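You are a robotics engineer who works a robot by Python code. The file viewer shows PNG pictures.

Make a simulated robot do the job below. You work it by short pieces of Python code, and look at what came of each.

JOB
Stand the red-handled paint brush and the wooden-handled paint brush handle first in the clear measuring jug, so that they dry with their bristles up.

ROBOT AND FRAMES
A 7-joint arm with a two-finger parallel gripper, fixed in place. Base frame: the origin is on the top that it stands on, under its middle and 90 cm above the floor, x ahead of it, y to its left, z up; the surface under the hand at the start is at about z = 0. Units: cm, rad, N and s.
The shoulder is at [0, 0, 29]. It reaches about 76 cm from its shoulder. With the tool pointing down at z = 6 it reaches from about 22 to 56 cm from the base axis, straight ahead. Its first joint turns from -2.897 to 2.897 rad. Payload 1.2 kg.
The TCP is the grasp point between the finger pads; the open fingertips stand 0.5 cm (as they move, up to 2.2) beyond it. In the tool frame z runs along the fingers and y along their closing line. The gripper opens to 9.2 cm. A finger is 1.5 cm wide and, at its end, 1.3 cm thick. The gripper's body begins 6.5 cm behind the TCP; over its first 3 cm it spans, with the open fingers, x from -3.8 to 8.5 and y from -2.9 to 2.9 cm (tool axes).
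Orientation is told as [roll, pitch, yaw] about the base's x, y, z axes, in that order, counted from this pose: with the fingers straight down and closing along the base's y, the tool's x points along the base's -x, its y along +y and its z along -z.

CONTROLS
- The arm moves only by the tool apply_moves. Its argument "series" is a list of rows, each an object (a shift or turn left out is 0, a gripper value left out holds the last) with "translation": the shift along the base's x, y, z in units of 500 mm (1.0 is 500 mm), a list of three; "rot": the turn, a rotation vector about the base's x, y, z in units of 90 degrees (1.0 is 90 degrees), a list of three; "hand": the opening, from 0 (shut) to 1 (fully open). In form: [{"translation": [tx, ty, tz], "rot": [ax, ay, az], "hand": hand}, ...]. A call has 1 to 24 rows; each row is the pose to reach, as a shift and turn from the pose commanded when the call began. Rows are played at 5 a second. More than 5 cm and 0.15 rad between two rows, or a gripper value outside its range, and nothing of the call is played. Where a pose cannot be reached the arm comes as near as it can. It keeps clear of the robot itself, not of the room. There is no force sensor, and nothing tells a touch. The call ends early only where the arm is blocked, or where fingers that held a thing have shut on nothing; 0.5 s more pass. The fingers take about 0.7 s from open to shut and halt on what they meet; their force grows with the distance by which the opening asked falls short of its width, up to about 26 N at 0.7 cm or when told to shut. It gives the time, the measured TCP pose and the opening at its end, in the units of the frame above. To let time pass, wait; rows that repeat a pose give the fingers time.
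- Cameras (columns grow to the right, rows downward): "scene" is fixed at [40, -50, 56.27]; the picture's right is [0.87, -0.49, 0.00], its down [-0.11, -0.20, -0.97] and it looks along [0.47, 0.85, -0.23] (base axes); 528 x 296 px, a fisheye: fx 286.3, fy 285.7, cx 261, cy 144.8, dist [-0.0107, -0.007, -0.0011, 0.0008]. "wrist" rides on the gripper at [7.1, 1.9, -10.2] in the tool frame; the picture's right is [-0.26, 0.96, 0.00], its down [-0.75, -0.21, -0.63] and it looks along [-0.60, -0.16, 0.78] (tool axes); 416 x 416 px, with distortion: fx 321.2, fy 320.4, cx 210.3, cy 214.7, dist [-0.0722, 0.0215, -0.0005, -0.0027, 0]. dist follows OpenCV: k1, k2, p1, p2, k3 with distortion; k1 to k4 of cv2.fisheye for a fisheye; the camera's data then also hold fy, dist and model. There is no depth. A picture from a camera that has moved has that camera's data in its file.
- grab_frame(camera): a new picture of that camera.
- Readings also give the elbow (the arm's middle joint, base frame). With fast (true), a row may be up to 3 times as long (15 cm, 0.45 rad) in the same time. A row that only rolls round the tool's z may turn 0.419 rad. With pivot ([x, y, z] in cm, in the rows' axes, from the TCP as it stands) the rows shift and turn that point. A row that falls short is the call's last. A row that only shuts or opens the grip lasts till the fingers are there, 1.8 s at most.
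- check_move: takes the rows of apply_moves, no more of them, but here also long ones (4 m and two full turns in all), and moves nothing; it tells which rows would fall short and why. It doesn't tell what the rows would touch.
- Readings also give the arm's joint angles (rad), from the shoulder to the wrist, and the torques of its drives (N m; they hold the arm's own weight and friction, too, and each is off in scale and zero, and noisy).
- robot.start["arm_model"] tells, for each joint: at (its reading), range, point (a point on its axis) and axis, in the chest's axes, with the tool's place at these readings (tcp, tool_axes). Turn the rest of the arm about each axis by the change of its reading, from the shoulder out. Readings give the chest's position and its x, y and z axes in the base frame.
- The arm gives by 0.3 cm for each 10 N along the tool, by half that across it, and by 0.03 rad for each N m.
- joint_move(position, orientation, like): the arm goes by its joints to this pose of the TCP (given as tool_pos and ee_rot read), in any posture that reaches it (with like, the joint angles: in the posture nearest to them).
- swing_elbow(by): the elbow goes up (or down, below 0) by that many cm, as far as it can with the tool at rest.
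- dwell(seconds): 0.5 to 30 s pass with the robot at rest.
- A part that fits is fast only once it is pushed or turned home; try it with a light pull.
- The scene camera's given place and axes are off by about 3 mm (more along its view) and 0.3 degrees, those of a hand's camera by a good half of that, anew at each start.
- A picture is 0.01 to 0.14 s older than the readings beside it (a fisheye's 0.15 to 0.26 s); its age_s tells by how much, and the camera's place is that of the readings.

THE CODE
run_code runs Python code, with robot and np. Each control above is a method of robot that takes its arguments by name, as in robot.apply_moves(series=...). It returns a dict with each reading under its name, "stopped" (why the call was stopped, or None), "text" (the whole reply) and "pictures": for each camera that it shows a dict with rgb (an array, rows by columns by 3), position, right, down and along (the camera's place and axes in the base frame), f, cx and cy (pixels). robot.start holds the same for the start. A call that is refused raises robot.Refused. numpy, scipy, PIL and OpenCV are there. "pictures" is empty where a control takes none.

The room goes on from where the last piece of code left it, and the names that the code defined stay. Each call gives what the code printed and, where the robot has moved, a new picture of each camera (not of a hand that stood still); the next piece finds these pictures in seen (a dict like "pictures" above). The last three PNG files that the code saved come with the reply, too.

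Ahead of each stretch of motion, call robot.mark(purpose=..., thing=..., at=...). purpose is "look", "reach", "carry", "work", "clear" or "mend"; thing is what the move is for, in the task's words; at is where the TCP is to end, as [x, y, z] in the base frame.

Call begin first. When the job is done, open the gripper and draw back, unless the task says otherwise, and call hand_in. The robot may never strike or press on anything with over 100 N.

Request:
begin()

```text
The code runs in /workdir/runs/start0.
time: 0.0
tool_pos: [31.74, -9.88, 42.95]
ee_rot: [0.0, 0.0, 0.0]
opening: 9.19
joint angles: [0.342, 0.127, 0.04, 1.363, -0.052, 1.651, -0.251]
joint torques: [0.15, -5.96, 0.2, -4.05, -0.02, 0.04, 0.01]
elbow: [6.33, -1.8, 57.28]
chest position: [0.08, -0.01, 29.06]
chest axes: [[1.0, 0.0, 0.0], [0.0, 1.0, 0.0], [0.0, 0.0, 1.0]]
at 0 s; pictures: scene, wrist
```

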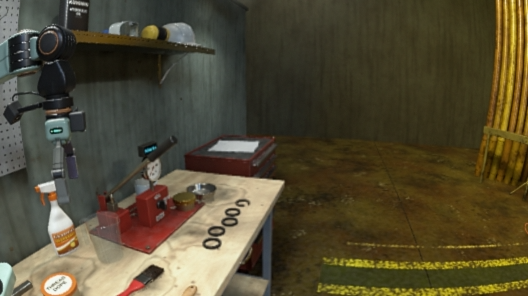

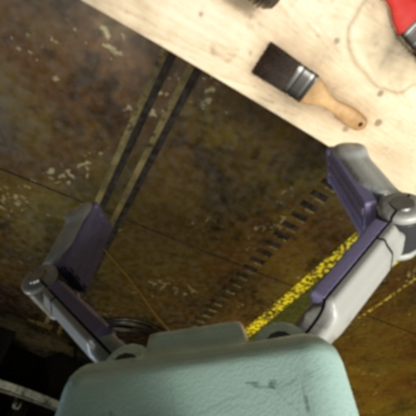

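```python
from PIL import Image
import cv2
s=robot.start
print(s.keys())
for k,v in s.items():
    if k!='pictures': print(k,v)
for c,p in s['pictures'].items():
    print(c,{k:v for k,v in p.items() if k!='rgb'})
def save(p,name,sc=3,box=None):
    im=Image.fromarray(p['rgb'])
    if box: im=im.crop(box)
    im=im.resize((int(im.width*sc),int(im.height*sc)),Image.BICUBIC); im.save(name)
save(s['pictures']['scene'],'scene.png',3)
save(s['pictures']['wrist'],'wrist.png',2.5)
save(s['pictures']['scene'],'scene_z.png',6,(0,150,250,296))
```

```text
dict_keys(['stopped', 'text', 'time', 'tool_pos', 'ee_rot', 'opening', 'joint angles', 'joint torques', 'elbow', 'chest position', 'chest axes', 'pictures', 'arm_model'])
stopped None
text time: 0.0
tool_pos: [31.74, -9.88, 42.95]
ee_rot: [0.0, 0.0, 0.0]
opening: 9.19
joint angles: [0.342, 0.127, 0.04, 1.363, -0.052, 1.651, -0.251]
joint torques: [0.15, -5.96, 0.2, -4.05, -0.02, 0.04, 0.01]
elbow: [6.33, -1.8, 57.28]
chest position: [0.08, -0.01, 29.06]
chest axes: [[1.0, 0.0, 0.0], [0.0, 1.0, 0.0], [0.0, 0.0, 1.0]]
time 0.0
tool_pos [31.74, -9.88, 42.95]
ee_rot [0.0, 0.0, 0.0]
opening 9.19
joint angles [0.342, 0.127, 0.04, 1.363, -0.052, 1.651, -0.251]
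joint torques [0.15, -5.96, 0.2, -4.05, -0.02, 0.04, 0.01]
elbow [6.33, -1.8, 57.28]
chest position [0.08, -0.01, 29.06]
chest axes [[1.0, 0.0, 0.0], [0.0, 1.0, 0.0], [0.0, 0.0, 1.0]]
arm_model {'at': [0.34261, 0.12671, 0.03962, 1.3631, -0.05166, 1.65178, -0.2515], 'range': [[-2.86234, 2.86234], [-1.46608, 2.05949], [-2.56563, 2.56563], [0.03491, 2.56563], [-1.46608, 1.46608], [-2.00713, 2.00713], [-3.00197, 3.00197]], 'point': [[0.0, 0.0, -10.0], [0.0, 0.0, 0.0], [1.04, -0.37, 8.63], [6.29, -2.12, 28.39], [26.6, -8.5, 33.13], [31.81, -9.84, 33.57], [31.82, -9.83, 26.57]], 'axis': [[0.0, 0.0, -1.0], [0.3359, 0.9419, 0.0], [0.1191, -0.0425, 0.992], [0.2986, 0.9544, 0.005], [0.0787, -0.0194, -0.9967], [0.2491, 0.9685, 0.0008], [0.0004, 0.0008, -1.0]], 'slides': [False, False, False, False, False, False, False], 'tcp': [31.82, -9.82, 13.97], 'tool_axes': [[-1.0, 0.0002, -0.0004], [0.0002, 1.0, 0.0008], [0.0004, 0.0008, -1.0]]}
scene {'position': array([ 40.  , -50.  ,  56.27]), 'right': array([ 0.8732, -0.4873,  0.    ]), 'down': array([-0.1114, -0.1996, -0.9735]), 'along': array([ 0.4744,  0.8501, -0.2286]), 'f': 286.3, 'cx': 261.0, 'cy': 144.8, 'fy': 285.7, 'dist': array([-0.0107, -0.007 , -0.0011,  0.0008]), 'model': 'fisheye', 'age_s': 0.203}
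wrist {'position': array([24.66, -7.83, 53.22]), 'right': array([2.626e-01, 9.649e-01, 5.000e-04]), 'down': array([ 0.7528, -0.2052,  0.6254]), 'along': array([ 0.6036, -0.1639, -0.7802]), 'f': 321.2, 'cx': 210.3, 'cy': 214.7, 'fy': 320.4, 'dist': array([-0.0722,  0.0215, -0.0005, -0.0027,  0.    ]), 'model': 'radial', 'age_s': 0.032}
at 0 s; pictures: scene.png, wrist.png, scene_z.png
```

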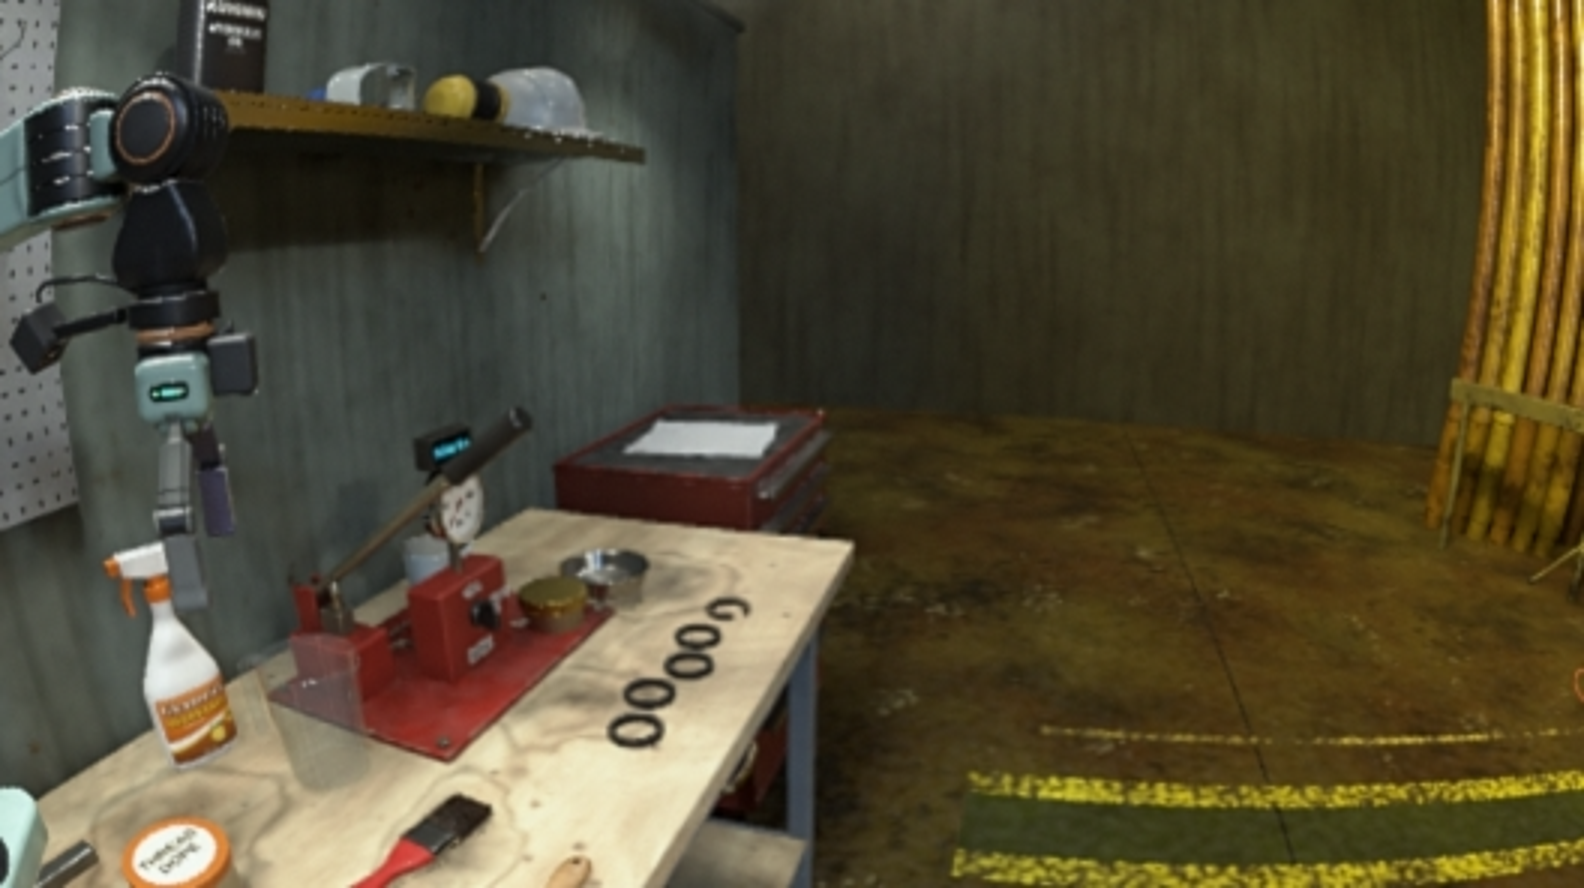

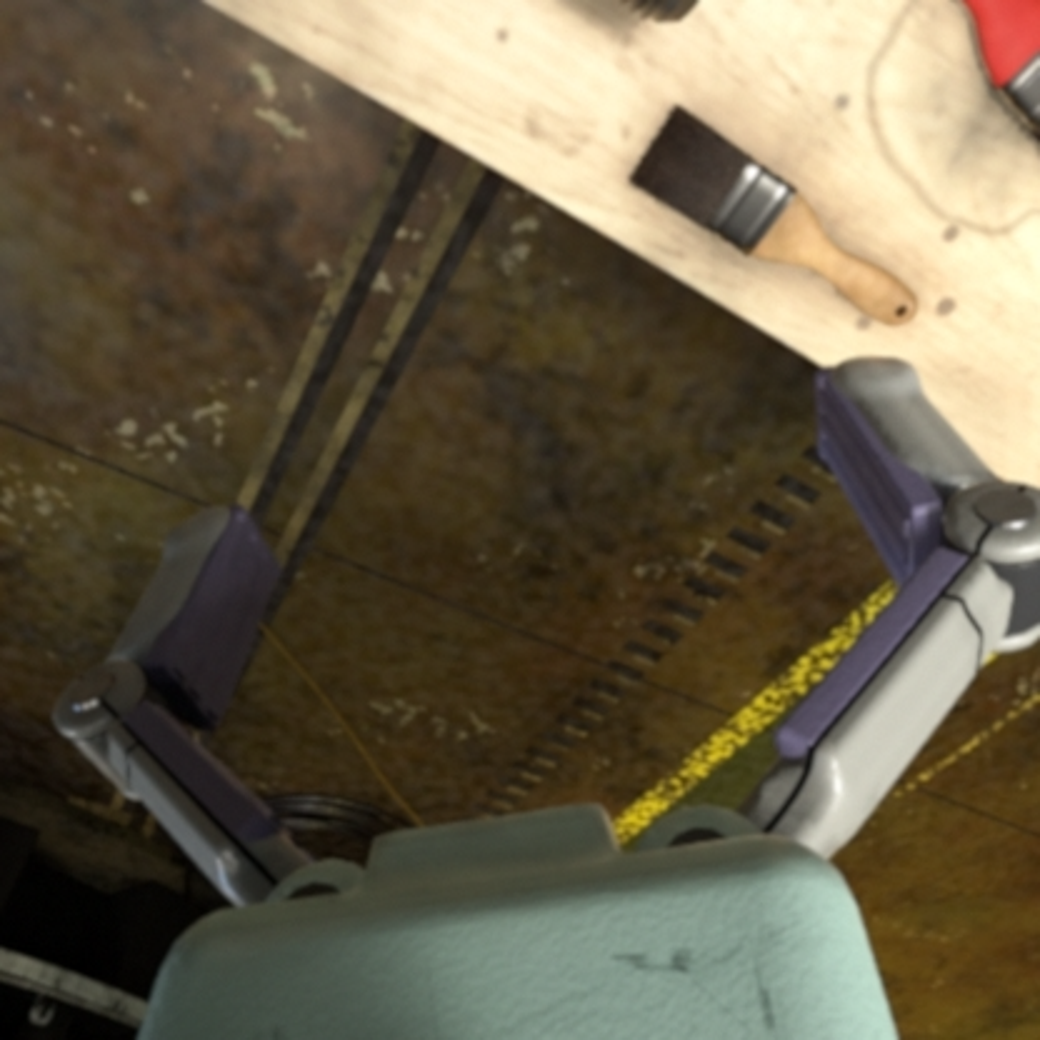

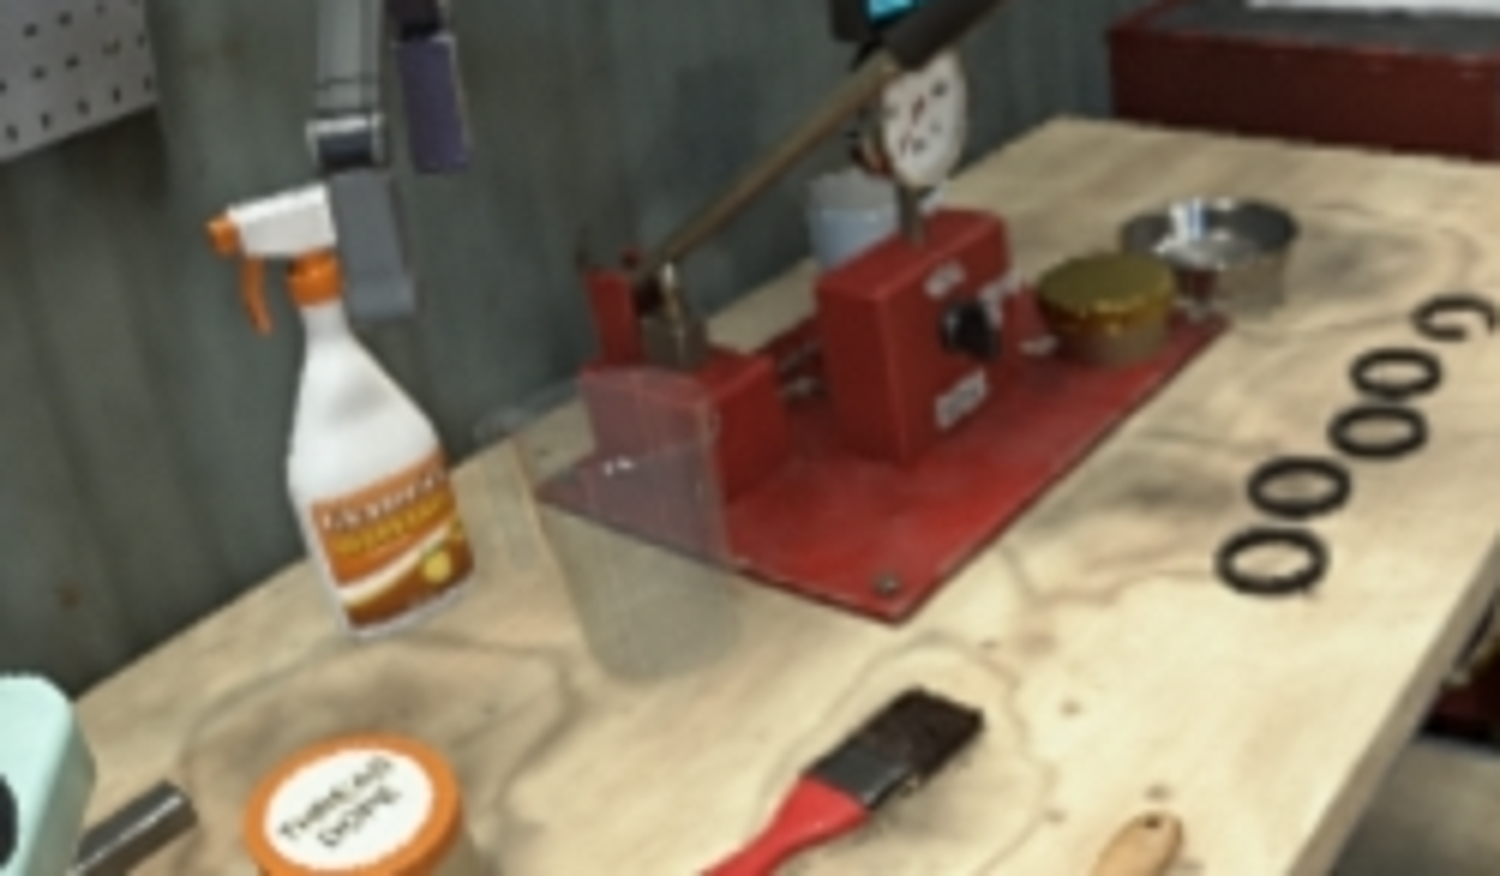

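```python
from scipy.spatial.transform import Rotation as Rot
def K(p): return np.array([[p['f'],0,p['cx']],[0,p['fy'],p['cy']],[0,0,1.]])
def ray(p,u,v):
    pt=np.array([[[u,v]]],float)
    if p['model']=='fisheye': n=cv2.fisheye.undistortPoints(pt,K(p),np.array(p['dist'],float))[0,0]
    else: n=cv2.undistortPoints(pt,K(p),np.array(p['dist'],float))[0,0]
    d=n[0]*np.array(p['right'])+n[1]*np.array(p['down'])+np.array(p['along'])
    return np.array(p['position'],float),d/np.linalg.norm(d)
def onz(p,u,v,z=0):
    o,d=ray(p,u,v); return o+d*(z-o[2])/d[2]
def proj(p,P):
    P=np.atleast_2d(P).astype(float)-p['position']
    c=np.stack([P@p['right'],P@p['down'],P@p['along']],1)
    if p['model']=='fisheye': r=cv2.fisheye.projectPoints(c[None],np.zeros(3),np.zeros(3),K(p),np.array(p['dist'],float))[0][0]
    else: r=cv2.projectPoints(c,np.zeros(3),np.zeros(3),K(p),np.array(p['dist'],float))[0][:,0]
    return r
def tri(obs):
    A=np.zeros((3,3));b=np.zeros(3);rs=[]
    for p,u,v in obs:
        o,d=ray(p,u,v);M=np.eye(3)-np.outer(d,d);A+=M;b+=M@o;rs.append((o,M))
    X=np.linalg.solve(A,b)
    return X,[np.linalg.norm(M@(X-o)) for o,M in rs]
np.set_printoptions(precision=2,suppress=True)
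S0=s['pictures']['scene'];W0=s['pictures']['wrist']
def z6(x,y): return ((x+.5)/6-.5,150+(y+.5)/6-.5)
def w25(x,y): return ((x+.5)/2.5-.5,(y+.5)/2.5-.5)
print('hole',tri([(S0,*z6(1150,822)),(W0,*w25(901,311))]))
print('spot',tri([(S0,*z6(1160,792)),(W0,*w25(945,306))]))
print('spot',tri([(S0,*z6(1053,816)),(W0,*w25(841,101))]))
for n,(x,y) in dict(br1=(678,105),br2=(631,180),f1=(796,190),f2=(749,252),end=(915,315),neck=(835,265),red1=(1000,88),red2=(968,0),other=(660,15),edge1=(205,0),edge2=(815,365)).items():
    print(n,onz(W0,*w25(x,y),1),onz(W0,*w25(x,y),0))
for n,(x,y) in dict(jugbase=(670,640),jugfront=(670,683),rb1=(912,688),rb2=(985,715),rf1=(805,772),rf2=(868,810),rh=(730,870),dope=(355,810),spray=(410,610),plate1=(900,622),plate2=(537,492),plate3=(1230,322),pipe=(180,800)).items():
    print(n,onz(S0,*z6(x,y),0),onz(S0,*z6(x,y),1.5))
```

```text
hole (array([52.09, 11.27,  2.01]), [np.float64(0.1626676366889595), np.float64(0.16266763668896447)])
spot (array([53.51, 15.03,  0.35]), [np.float64(0.29295257992414137), np.float64(0.2929525799241521)])
spot (array([42.37,  7.9 ,  4.81]), [np.float64(5.309689019820175), np.float64(5.3096890198201905)])
br1 [35.74 -1.49  1.  ] [35.95 -1.37  0.  ]
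br2 [39.26 -5.02  1.  ] [39.54 -4.97  0.  ]
f1 [42.45  4.96  1.  ] [42.79  5.21  0.  ]
f2 [45.69  1.64  1.  ] [46.09  1.82  0.  ]
end [53.01 12.53  1.  ] [53.55 12.92  0.  ]
neck [47.99  7.16  1.  ] [48.44  7.45  0.  ]
red1 [39.44 17.38  1.  ] [39.72 17.86  0.  ]
red2 [34.32 15.27  1.  ] [34.51 15.72  0.  ]
other [30.87 -1.71  1.  ] [30.99 -1.59  0.  ]
edge1 [ 23.45 -25.87   1.  ] [ 23.43 -26.22   0.  ]
edge2 [55.14  5.45  1.  ] [55.73  5.7   0.  ]
jugbase [30.35 38.03  0.  ] [30.6  35.69  1.5 ]
jugfront [30.11 33.6   0.  ] [30.37 31.37  1.5 ]
rb1 [43.69 29.02  0.  ] [43.6  26.91  1.5 ]
rb2 [47.04 25.24  0.  ] [46.85 23.23  1.5 ]
rf1 [36.83 23.38  0.  ] [36.92 21.42  1.5 ]
rf2 [39.56 19.33  0.  ] [39.58 17.48  1.5 ]
rh [32.04 16.66  0.  ] [32.25 14.88  1.5 ]
dope [11.3  25.62  0.  ] [12.06 23.61  1.5 ]
spray [13.08 45.53  0.  ] [13.79 42.99  1.5 ]
plate1 [44.18 35.74  0.  ] [44.06 33.46  1.5 ]
plate2 [21.37 59.    0.  ] [21.87 56.09  1.5 ]
plate3 [75.56 67.72 -0.  ] [74.61 64.58  1.5 ]
pipe [-0.23 27.89  0.  ] [ 0.84 25.81  1.5 ]
at 0 s; pictures: none, as the robot has not moved
```

```python
fr=[robot.grab_frame(camera='scene')['pictures']['scene'] for i in range(8)]
avg=np.mean([f['rgb'].astype(float) for f in fr],0)
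print(np.std([f['rgb'].astype(float) for f in fr],0).mean())
SA=dict(fr[0]);SA['rgb']=avg.round().astype(np.uint8)
from PIL import ImageDraw
def zoom(p,box,sc,name=None,gamma=1.0,grid=10,pts=None,lines=None):
    a=(p['rgb']/255.)**gamma
    im=Image.fromarray((a*255).astype(np.uint8)).crop(box)
    im=im.resize((int(im.width*sc),int(im.height*sc)),Image.BICUBIC)
    d=ImageDraw.Draw(im)
    f=lambda u,v:((u-box[0]+.5)*sc,(v-box[1]+.5)*sc)
    if grid:
        for u in range((box[0]//grid+1)*grid,box[2],grid):
            x,_=f(u,0);d.line([(x,0),(x,8)],fill=(0,255,255));d.text((x+2,8),str(u),fill=(0,255,255))
        for v in range((box[1]//grid+1)*grid,box[3],grid):
            _,y=f(0,v);d.line([(0,y),(8,y)],fill=(0,255,255));d.text((10,y-4),str(v),fill=(0,255,255))
    if pts is not None:
        for u,v in proj(p,pts):
            x,y=f(u,v);d.ellipse([x-1.5,y-1.5,x+1.5,y+1.5],fill=(0,255,0))
    if lines is not None:
        for L in lines:
            d.line([f(u,v) for u,v in proj(p,L)],fill=(0,255,255))
    if name: im.save(name)
    return im
zoom(SA,(65,195,145,275),13,'jug.png',0.8)
zoom(SA,(100,250,210,296),12,'red.png',0.7)
```

```text
0.6892937411875838
at 0 s; pictures: jug.png, red.png
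```

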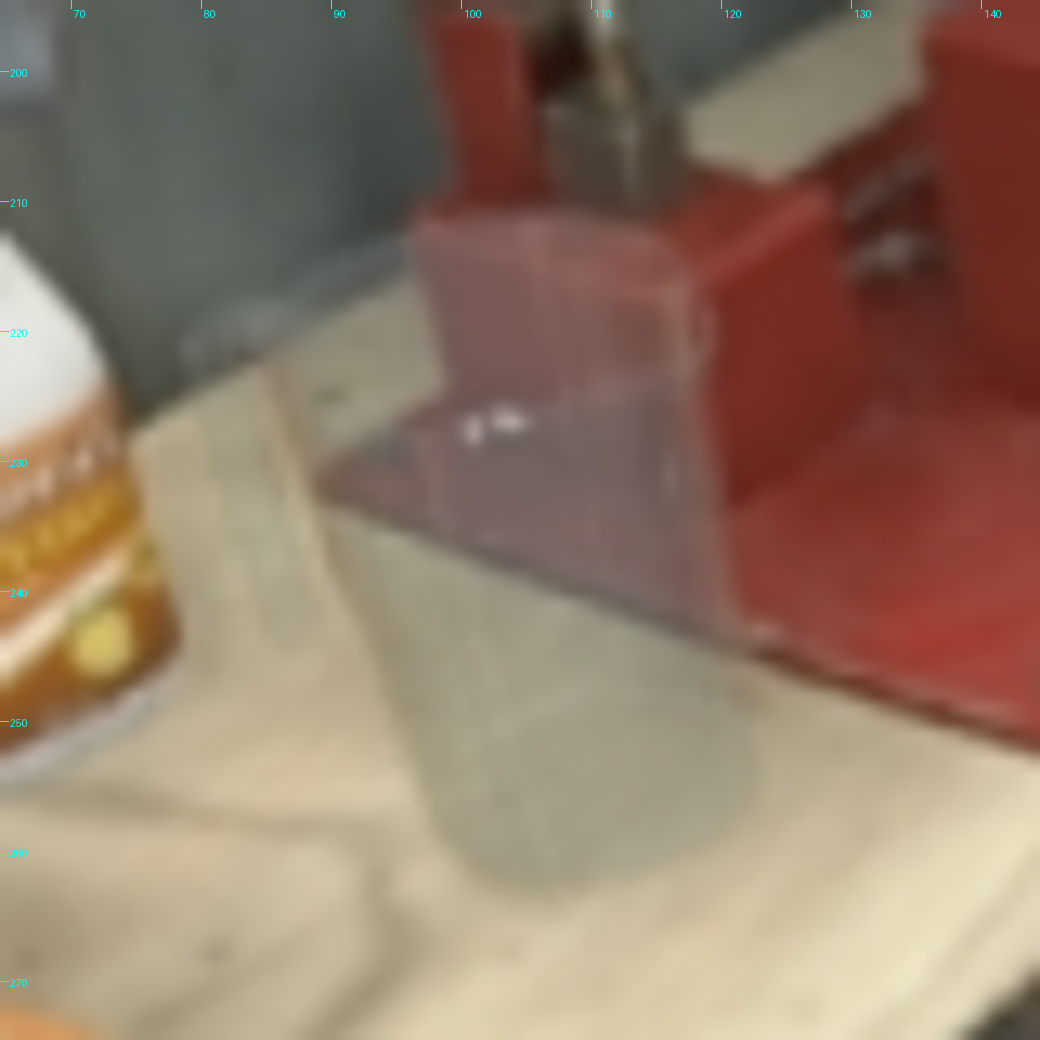

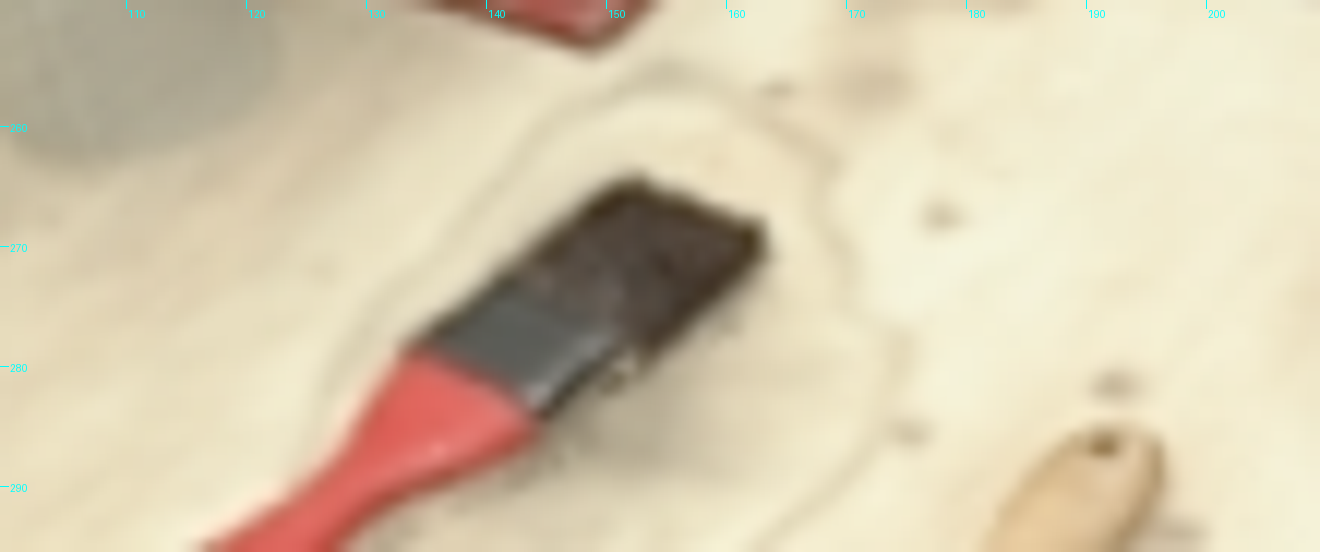

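```python
from scipy.optimize import least_squares
def circ(c,r,z,n=120):
    t=np.linspace(0,2*np.pi,n);return np.stack([c[0]+r*np.cos(t),c[1]+r*np.sin(t),np.full(n,z)],1)
j=lambda x,y:(65+x/13-.5,195+y/13-.5)
basep=[j(445,850),j(480,888),j(540,902),j(620,890),j(700,850),j(750,805),j(762,770),j(700,700),j(600,695),j(520,720)]
rimp=[j(280,310),j(340,255),j(410,228),j(500,210),j(570,210),j(650,232),j(700,280),j(712,325),j(650,380),j(510,420),j(470,430)]
def res(x):
    b=proj(SA,circ(x[:2],x[2],0,720));r=proj(SA,circ(x[:2],x[3],x[4],720))
    return [np.linalg.norm(b-q,axis=1).min() for q in basep]+[np.linalg.norm(r-q,axis=1).min() for q in rimp]
o=least_squares(res,[30.3,38,4.3,5.5,14],diff_step=1e-3);print(o.x,np.array(o.fun))
J=o.x
zoom(SA,(65,195,145,275),13,'jug.png',0.8,lines=[circ(J[:2],J[2],0),circ(J[:2],J[3],J[4])])
print('handle top',onz(SA,*j(200,350),J[4]-0.5))
print('dope',[onz(SA,*z6(355,805),z) for z in (4,6,8,10)])
print('spot',tri([(SA,175.2,285.5),(W0,*w25(950,233))]),tri([(SA,192.6,281.6),(W0,*w25(945,306))]),tri([(SA,191.5,286.7),(W0,*w25(901,311))]))
print('red corner',tri([(SA,144,284.5),(W0,*w25(1000,88))]))
am=s['arm_model'];CH=np.array([0,0,29.])
AT=np.array(am['at']);PT=np.array(am['point']);AX=np.array(am['axis']);AX/=np.linalg.norm(AX,axis=1)[:,None];RG=np.array(am['range'])
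def fk(q,allp=False):
    R=np.eye(3);t=np.zeros(3);ps=[]
    for i in range(7):
        ps.append(R@PT[i]+t+CH)
        Ri=Rot.from_rotvec(AX[i]*(q[i]-AT[i])).as_matrix()
        t=R@(PT[i]-Ri@PT[i])+t;R=R@Ri
    p=R@np.array(am['tcp'])+t+CH;T=R@np.array(am['tool_axes']).T
    return (p,T,np.array(ps)) if allp else (p,T)
print(fk(np.zeros(7),True))
```

```text
[30.05 38.7   4.85  6.3  14.4 ] [0.2  0.64 0.66 0.15 0.54 0.43 0.27 0.31 0.16 0.15 0.79 0.18 0.27 0.37
 0.27 0.23 0.48 1.   0.57 0.61 0.41]
handle top [22.25 40.23 13.9 ]
dope [array([13.3 , 20.66,  4.  ]), array([14.32, 17.95,  6.  ]), array([15.35, 15.25,  8.  ]), array([16.37, 12.55, 10.  ])]
spot (array([48.12, 15.06,  0.53]), [np.float64(0.2344815610104568), np.float64(0.23448156101044654)]) (array([53.42, 14.98,  0.45]), [np.float64(0.2626888548034968), np.float64(0.2626888548034996)]) (array([52.16, 11.31,  1.9 ]), [np.float64(0.1702831053791235), np.float64(0.17028310537912486)])
red corner (array([39.38, 17.1 ,  1.75]), [np.float64(0.15759757635106428), np.float64(0.15759757635106839)])
(array([ -0. ,   0. , 104.6]), array([[ 1., -0.,  0.],
       [ 0.,  1.,  0.],
       [-0., -0.,  1.]]), array([[ 0.  ,  0.  , 19.  ],
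       [ 0.  ,  0.  , 29.  ],
       [ 0.  ,  0.  , 37.7 ],
       [ 3.  , -0.  , 58.  ],
       [-0.  , -0.  , 79.6 ],
       [-0.  , -0.  , 85.  ],
       [-0.01,  0.  , 92.  ]]))
at 0 s; pictures: jug.png
```

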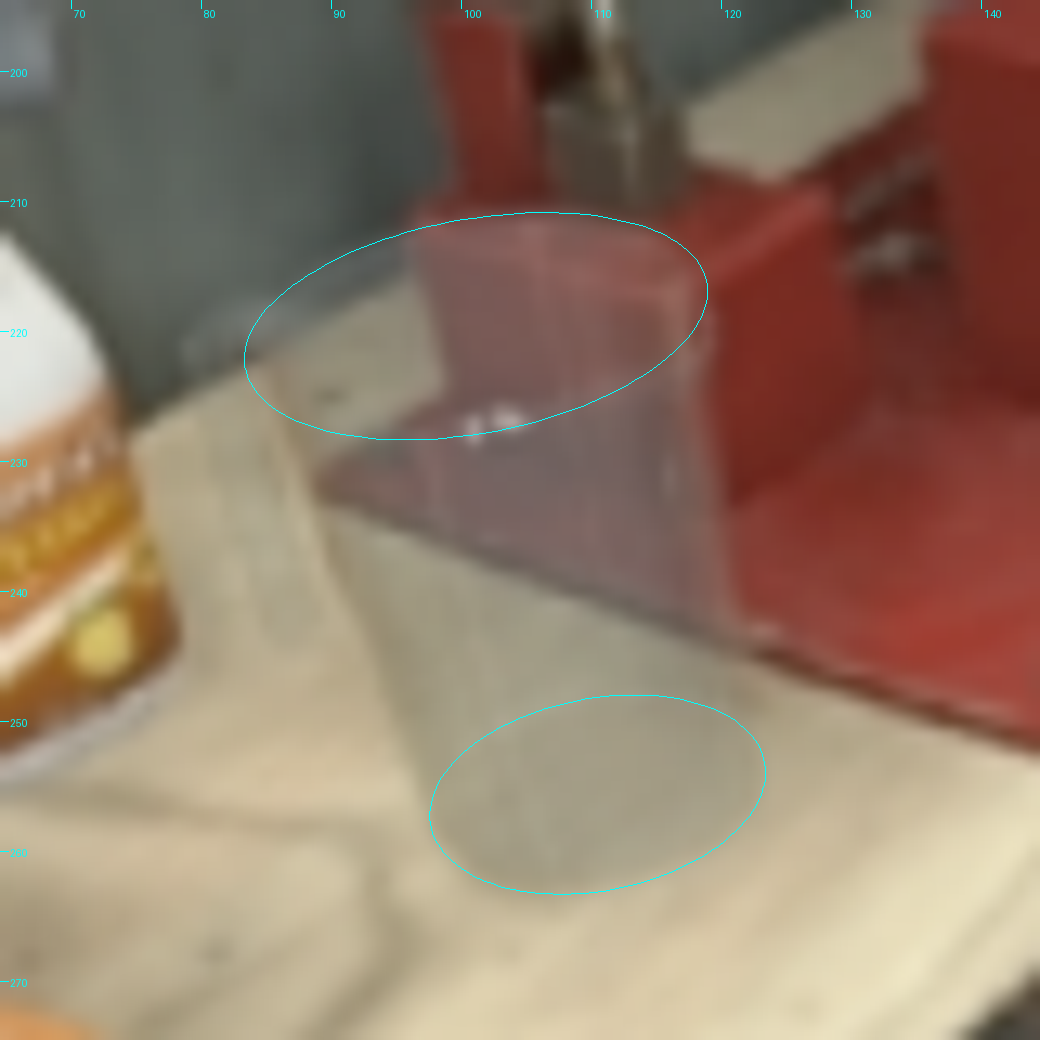

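```python
from scipy.spatial.transform import RotationSpline, Slerp
from scipy.interpolate import CubicSpline, PchipInterpolator
T0=np.diag([-1.,1,-1])
def ori(yaw,fwd):
    # yaw (deg), fwd: fingers pitched forward (away from the camera side) from straight down
    return Rot.from_euler('z',yaw,degrees=True)*Rot.from_euler('y',-fwd,degrees=True)
def axes(R): return R.as_matrix()@T0
cmd=dict(p=np.array(s['tool_pos'],float),R=Rot.identity(),h=1.0)
def row(p,R,h=None):
    r=dict(translation=list(map(float,(np.array(p)-cmd['p'])/50)),rot=list(map(float,(R*cmd['R'].inv()).as_rotvec()/(np.pi/2))))
    if h is not None: r['hand']=float(np.clip(h,0,1))
    return r
seq=[((35,2,36),ori(28,-18)),((43,23.2,11.3),ori(39,-25)),((40.3,21,2.2),ori(39,-25)),((39,22,20),ori(55,-10)),((34,30,30),ori(80,20)),((30,40,31),ori(95,45)),((30,40.5,13.5),ori(95,45)),((31,32,23),ori(95,45)),
((36,15,22),ori(65,30)),((40,-1,11),ori(45,22)),((43,2,2.2),ori(45,22)),((42,6,20),ori(35,15)),((38,20,30),ori(-20,-15)),((33,33,32),ori(-55,-35)),((30,40,31),ori(-80,-45)),((30,40,14),ori(-80,-45))]
r=robot.check_move(series=[row(*a) for a in seq]);print(r['text'])
print(proj(S0,[W0['position'],s['tool_pos']]))
P0=np.array(s['tool_pos'])
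def tl(pts): return P0+np.array(pts,float)@T0.T
zoom(SA,(0,70,110,210),8,'grip.png',0.6,lines=[tl([[x,0,z] for x in (-8,14)]) for z in (0,-5,-10,-15)]+[tl([[x,0,z] for z in (2,-16)]) for x in (-5,0,5,10)])
zoom(W0,(200,0,330,60),8,'oth.png',0.8)
```

```text
would fall short: row 2 (row 2: the arm would meet the robot's body; short by 1.4 cm and 0.017 rad; another posture of the arm reaches the last pose)
[[ 18.58 118.15]
 [ 69.49 186.78]]
at 0 s; pictures: scene, wrist, grip.png, oth.png
```

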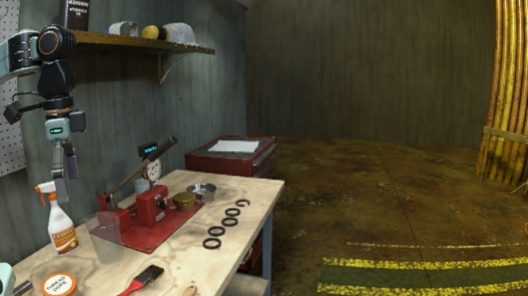

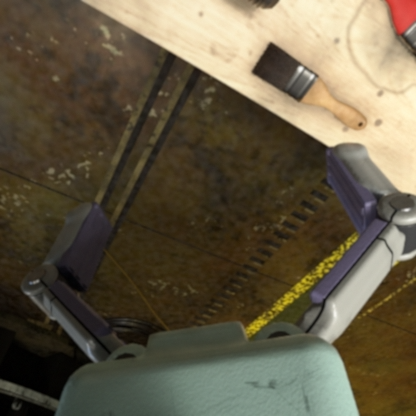

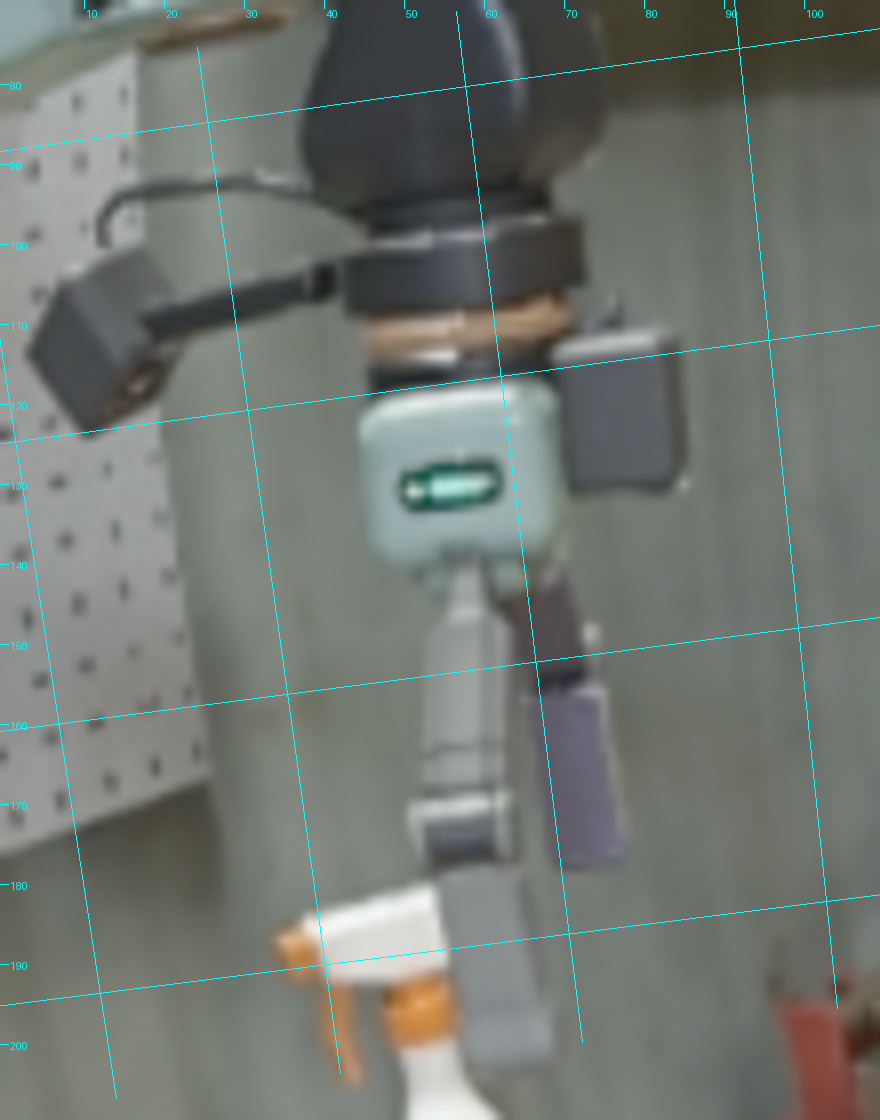

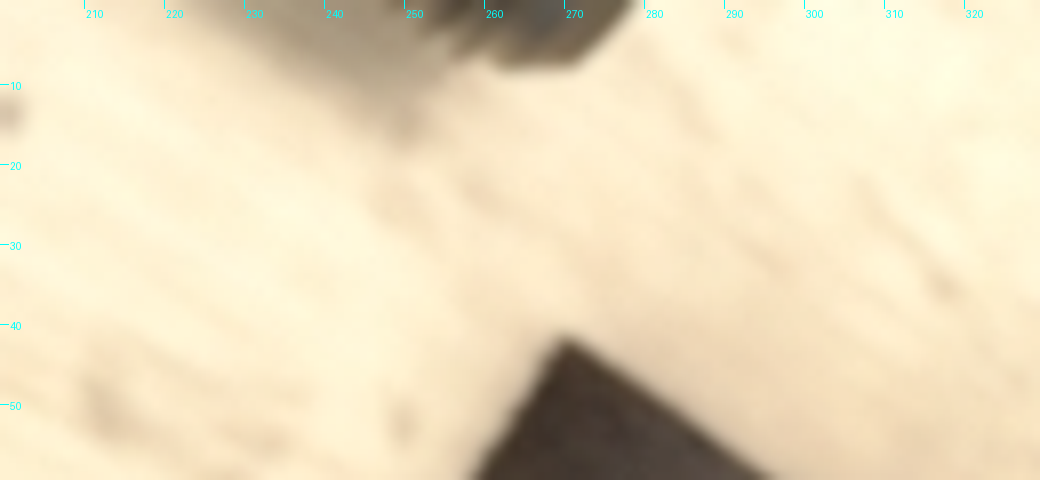

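```python
seq[1]=((39.5,20,11.3),ori(39,-25))
r=robot.check_move(series=[row(*a) for a in seq]);print(r['text']);print(r.keys())
def ik(p,R,q0):
    Tt=axes(R)
    def f(q):
        a,T=fk(q);return np.r_[a-p,30*Rot.from_matrix(T@Tt.T).as_rotvec(),0.3*(q-q0)]
    o=least_squares(f,np.clip(q0,RG[:,0]+1e-3,RG[:,1]-1e-3),bounds=(RG[:,0],RG[:,1]));return o.x,np.linalg.norm(o.fun[:6])
q=AT.copy()
for p,R in seq:
    q,e=ik(np.array(p,float),R,q);print(p,q,round(e,2))
```

```text
every row is in reach
dict_keys(['stopped', 'text', 'every row is in reach', 'pictures'])
(35, 2, 36) [-0.22  0.39 -0.21  1.3  -0.35  1.75 -0.13] 0.01
(39.5, 20, 11.3) [-0.53  1.11 -0.12  0.96 -0.22  1.5  -0.01] 0.01
(40.3, 21, 2.2) [-0.53  1.38 -0.11  0.74 -0.18  1.45 -0.02] 0.0
(39, 22, 20) [-0.65  0.78 -0.25  1.23 -0.33  1.29 -0.2 ] 0.01
(34, 30, 30) [-0.65  0.42 -0.15  1.49 -0.56  0.93 -0.37] 0.0
(30, 40, 31) [-0.61  0.49 -0.    1.53 -0.78  0.51 -0.44] 0.0
(30, 40.5, 13.5) [-0.66  0.82 -0.05  1.69 -0.69  0.11 -0.76] 0.0
(31, 32, 23) [-0.5   0.52 -0.13  1.84 -0.86  0.32 -0.77] 0.0
(36, 15, 22) [-0.38  0.33 -0.34  2.05 -0.62  0.42 -0.7 ] 0.0
(40, -1, 11) [-0.09  0.67 -0.45  1.98 -0.63  0.26 -0.78] 0.0
(43, 2, 2.2) [-0.11  0.96 -0.35  1.81 -0.58  0.09 -0.7 ] 0.0
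(42, 6, 20) [-0.3   0.47 -0.35  1.81 -0.38  0.63 -0.34] 0.0
(38, 20, 30) [-0.26  0.65  0.34  1.11  0.33  1.58  0.56] 0.01
(33, 33, 32) [-0.06  0.83  1.14  1.11  0.67  1.3   1.24] 0.01
(30, 40, 31) [0.07 0.96 1.52 1.49 0.59 0.64 1.84] 0.01
(30, 40, 14) [0.05 1.27 1.3  1.67 0.45 0.28 1.68] 0.0
at 0 s; pictures: scene, wrist
```

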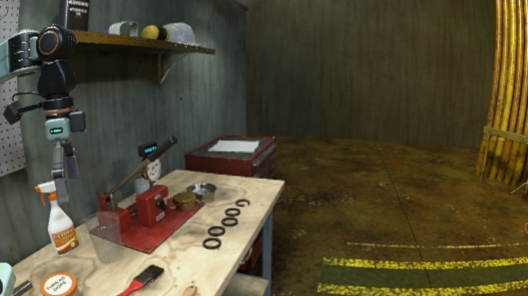

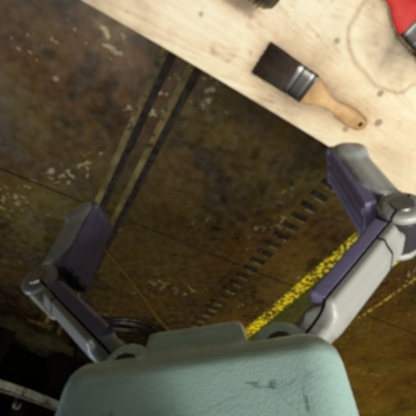

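```python
Tc=np.stack([W0['right'],W0['down'],W0['along']],1); Tc=T0.T@Tc; pc=T0.T@(W0['position']-P0)
def camat(p,R):
    T=axes(R);c=dict(W0);M=T@Tc
    c.update(position=np.array(p)+T@pc,right=M[:,0],down=M[:,1],along=M[:,2]);return c
pts=dict(redtip=(45.2,25,1),redend=(28,11,1),wtip=(37.5,-3.2,1),wend=(53,12.5,1),oth=(31,-2,1),oth2=(24,-7,1),jug=(30,38.7,14))
for p,R in [((35,2,34),ori(25,-17)),((35.5,5,31),ori(28,-19)),((36,8,28),ori(30,-21)),((39.5,20,11.3),ori(39,-25))]:
    c=camat(p,R);print(p,{k:proj(c,v)[0].round().tolist() for k,v in pts.items()})
def path(wps,vlin=3.5,vrot=0.12,ease=True,nmin=3):
    P=np.array([cmd['p']]+[w[0] for w in wps],float);Rs=Rot.concatenate([cmd['R']]+[w[1] for w in wps])
    H=[cmd['h']]
    for w in wps: H.append(w[2] if len(w)>2 and w[2] is not None else H[-1])
    seg=[max(np.linalg.norm(P[i+1]-P[i])/vlin,(Rs[i+1]*Rs[i].inv()).magnitude()/vrot,1e-3) for i in range(len(wps))]
    t=np.r_[0,np.cumsum(seg)]
    fp=PchipInterpolator(t,P);fh=PchipInterpolator(t,H)
    fr_=PchipInterpolator(t,(Rs*cmd['R'].inv()).as_rotvec())
    n=max(nmin,int(np.ceil(t[-1]+(2 if ease else 0))))
    while True:
        k=np.arange(n);w=np.minimum(1,np.minimum((k+1)/3,(n-k)/3)) if ease else np.ones(n)
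        u=np.cumsum(w)/w.sum()*t[-1]
        out=[(fp(x),Rot.from_rotvec(fr_(x))*cmd['R'],float(fh(x))) for x in u]
        a=[(cmd['p'],cmd['R'])]+out
        if all(np.linalg.norm(a[i+1][0]-a[i][0])<4.8 and (a[i+1][1]*a[i][1].inv()).magnitude()<0.145 for i in range(n)): return out
        n+=1
LOG=[]
def show(r):
    print({k:r[k] for k in ('stopped','time','tool_pos','ee_rot','opening','joint angles','joint torques','elbow')})
def play(out):
    assert len(out)<=24,len(out)
    rows=[row(*o) for o in out]
    c=robot.check_move(series=rows)
    assert 'every row is in reach' in c['text'],c['text']
    r=robot.apply_moves(series=rows);LOG.append(r)
    cmd.update(p=np.array(out[-1][0],float),R=out[-1][1],h=out[-1][2])
    show(r)
    print('rows',len(rows),'err',np.array(r['tool_pos'])-cmd['p'],np.degrees((Rot.from_euler('xyz',r['ee_rot'])*cmd['R'].inv()).as_rotvec()))
    if r['stopped']: print(r['text'])
    return r
def go(wps,**k): return play(path(wps,**k))
print(len(path([((35.5,5,31),ori(28,-19))])))
```

```text
(35, 2, 34) {'redtip': [365.0, 219.0], 'redend': [307.0, 77.0], 'wtip': [187.0, 129.0], 'wend': [271.0, 248.0], 'oth': [204.0, 81.0], 'oth2': [174.0, 15.0], 'jug': [603.0, 157.0]}
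(35.5, 5, 31) {'redtip': [350.0, 234.0], 'redend': [293.0, 79.0], 'wtip': [164.0, 128.0], 'wend': [249.0, 260.0], 'oth': [183.0, 78.0], 'oth2': [154.0, 6.0], 'jug': [605.0, 179.0]}
(36, 8, 28) {'redtip': [335.0, 246.0], 'redend': [276.0, 77.0], 'wtip': [138.0, 124.0], 'wend': [226.0, 270.0], 'oth': [160.0, 72.0], 'oth2': [130.0, -6.0], 'jug': [613.0, 193.0]}
(39.5, 20, 11.3) {'redtip': [251.0, 266.0], 'redend': [174.0, -57.0], 'wtip': [-57.0, 4.0], 'wend': [71.0, 277.0], 'oth': [-21.0, -91.0], 'oth2': [-92.0, -292.0], 'jug': [1562.0, 210.0]}
8
at 0 s; pictures: none, as the robot has not moved
```

```python
robot.mark(purpose='reach',thing='red-handled paint brush',at=[40.2,20.8,2.2])
r=go([((35.5,5,31),ori(28,-19),1.0)])
W1=r['pictures']['wrist'];S1=r['pictures']['scene']
zoom(W1,(0,0,416,416),2.5,'w.png',1.0,grid=20)
```

```text
{'stopped': None, 'time': 2.1, 'tool_pos': [35.54, 5.06, 31.1], 'ee_rot': [-0.001, 0.328, 0.487], 'opening': 9.19, 'joint angles': [-0.333, 0.454, -0.26, 1.391, -0.307, 1.616, -0.098], 'joint torques': [0.11, -7.92, -0.69, -3.53, -0.11, 0.21, 0.0], 'elbow': [14.58, 4.35, 53.68]}
rows 8 err [0.04 0.06 0.1 ] [ 0.05 -0.21 -0.08]
Traceback (most recent call last):
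  File "code8", line 4, in <module>
    W1=r['pictures']['wrist'];S1=r['pictures']['scene']
       ~~~~~~~~~~~~~^^^^^^^^^
KeyError: 'wrist'
at 2 s; pictures: scene, wrist
```

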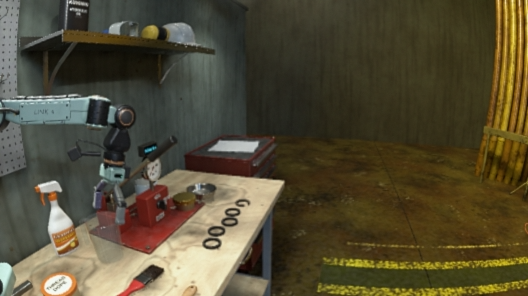

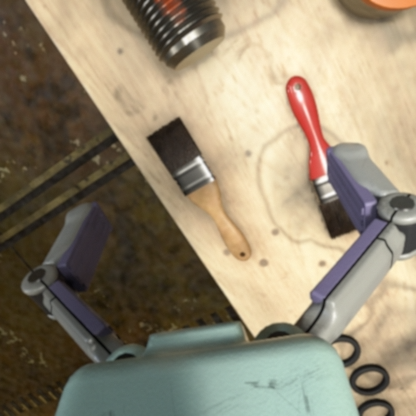

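```python
def grab(c,n=4):
    fr=[robot.grab_frame(camera=c)['pictures'][c] for i in range(n)]
    p=dict(fr[-1]);p['rgb']=np.mean([f['rgb'].astype(float) for f in fr],0).round().astype(np.uint8);return p
W1=grab('wrist');S1=grab('scene')
print(W1['position'],W1['along'])
zoom(W1,(130,100,290,280),6,'w_wood.png',1.0,grid=10)
zoom(W1,(260,60,400,260),6,'w_red.png',1.0,grid=10)
zoom(W0,(240,0,416,150),6,'w0.png',1.0,grid=10)
```

```text
[31.42  5.04 43.12] [ 0.36  0.01 -0.93]
at 2 s; pictures: w_wood.png, w_red.png, w0.png
```

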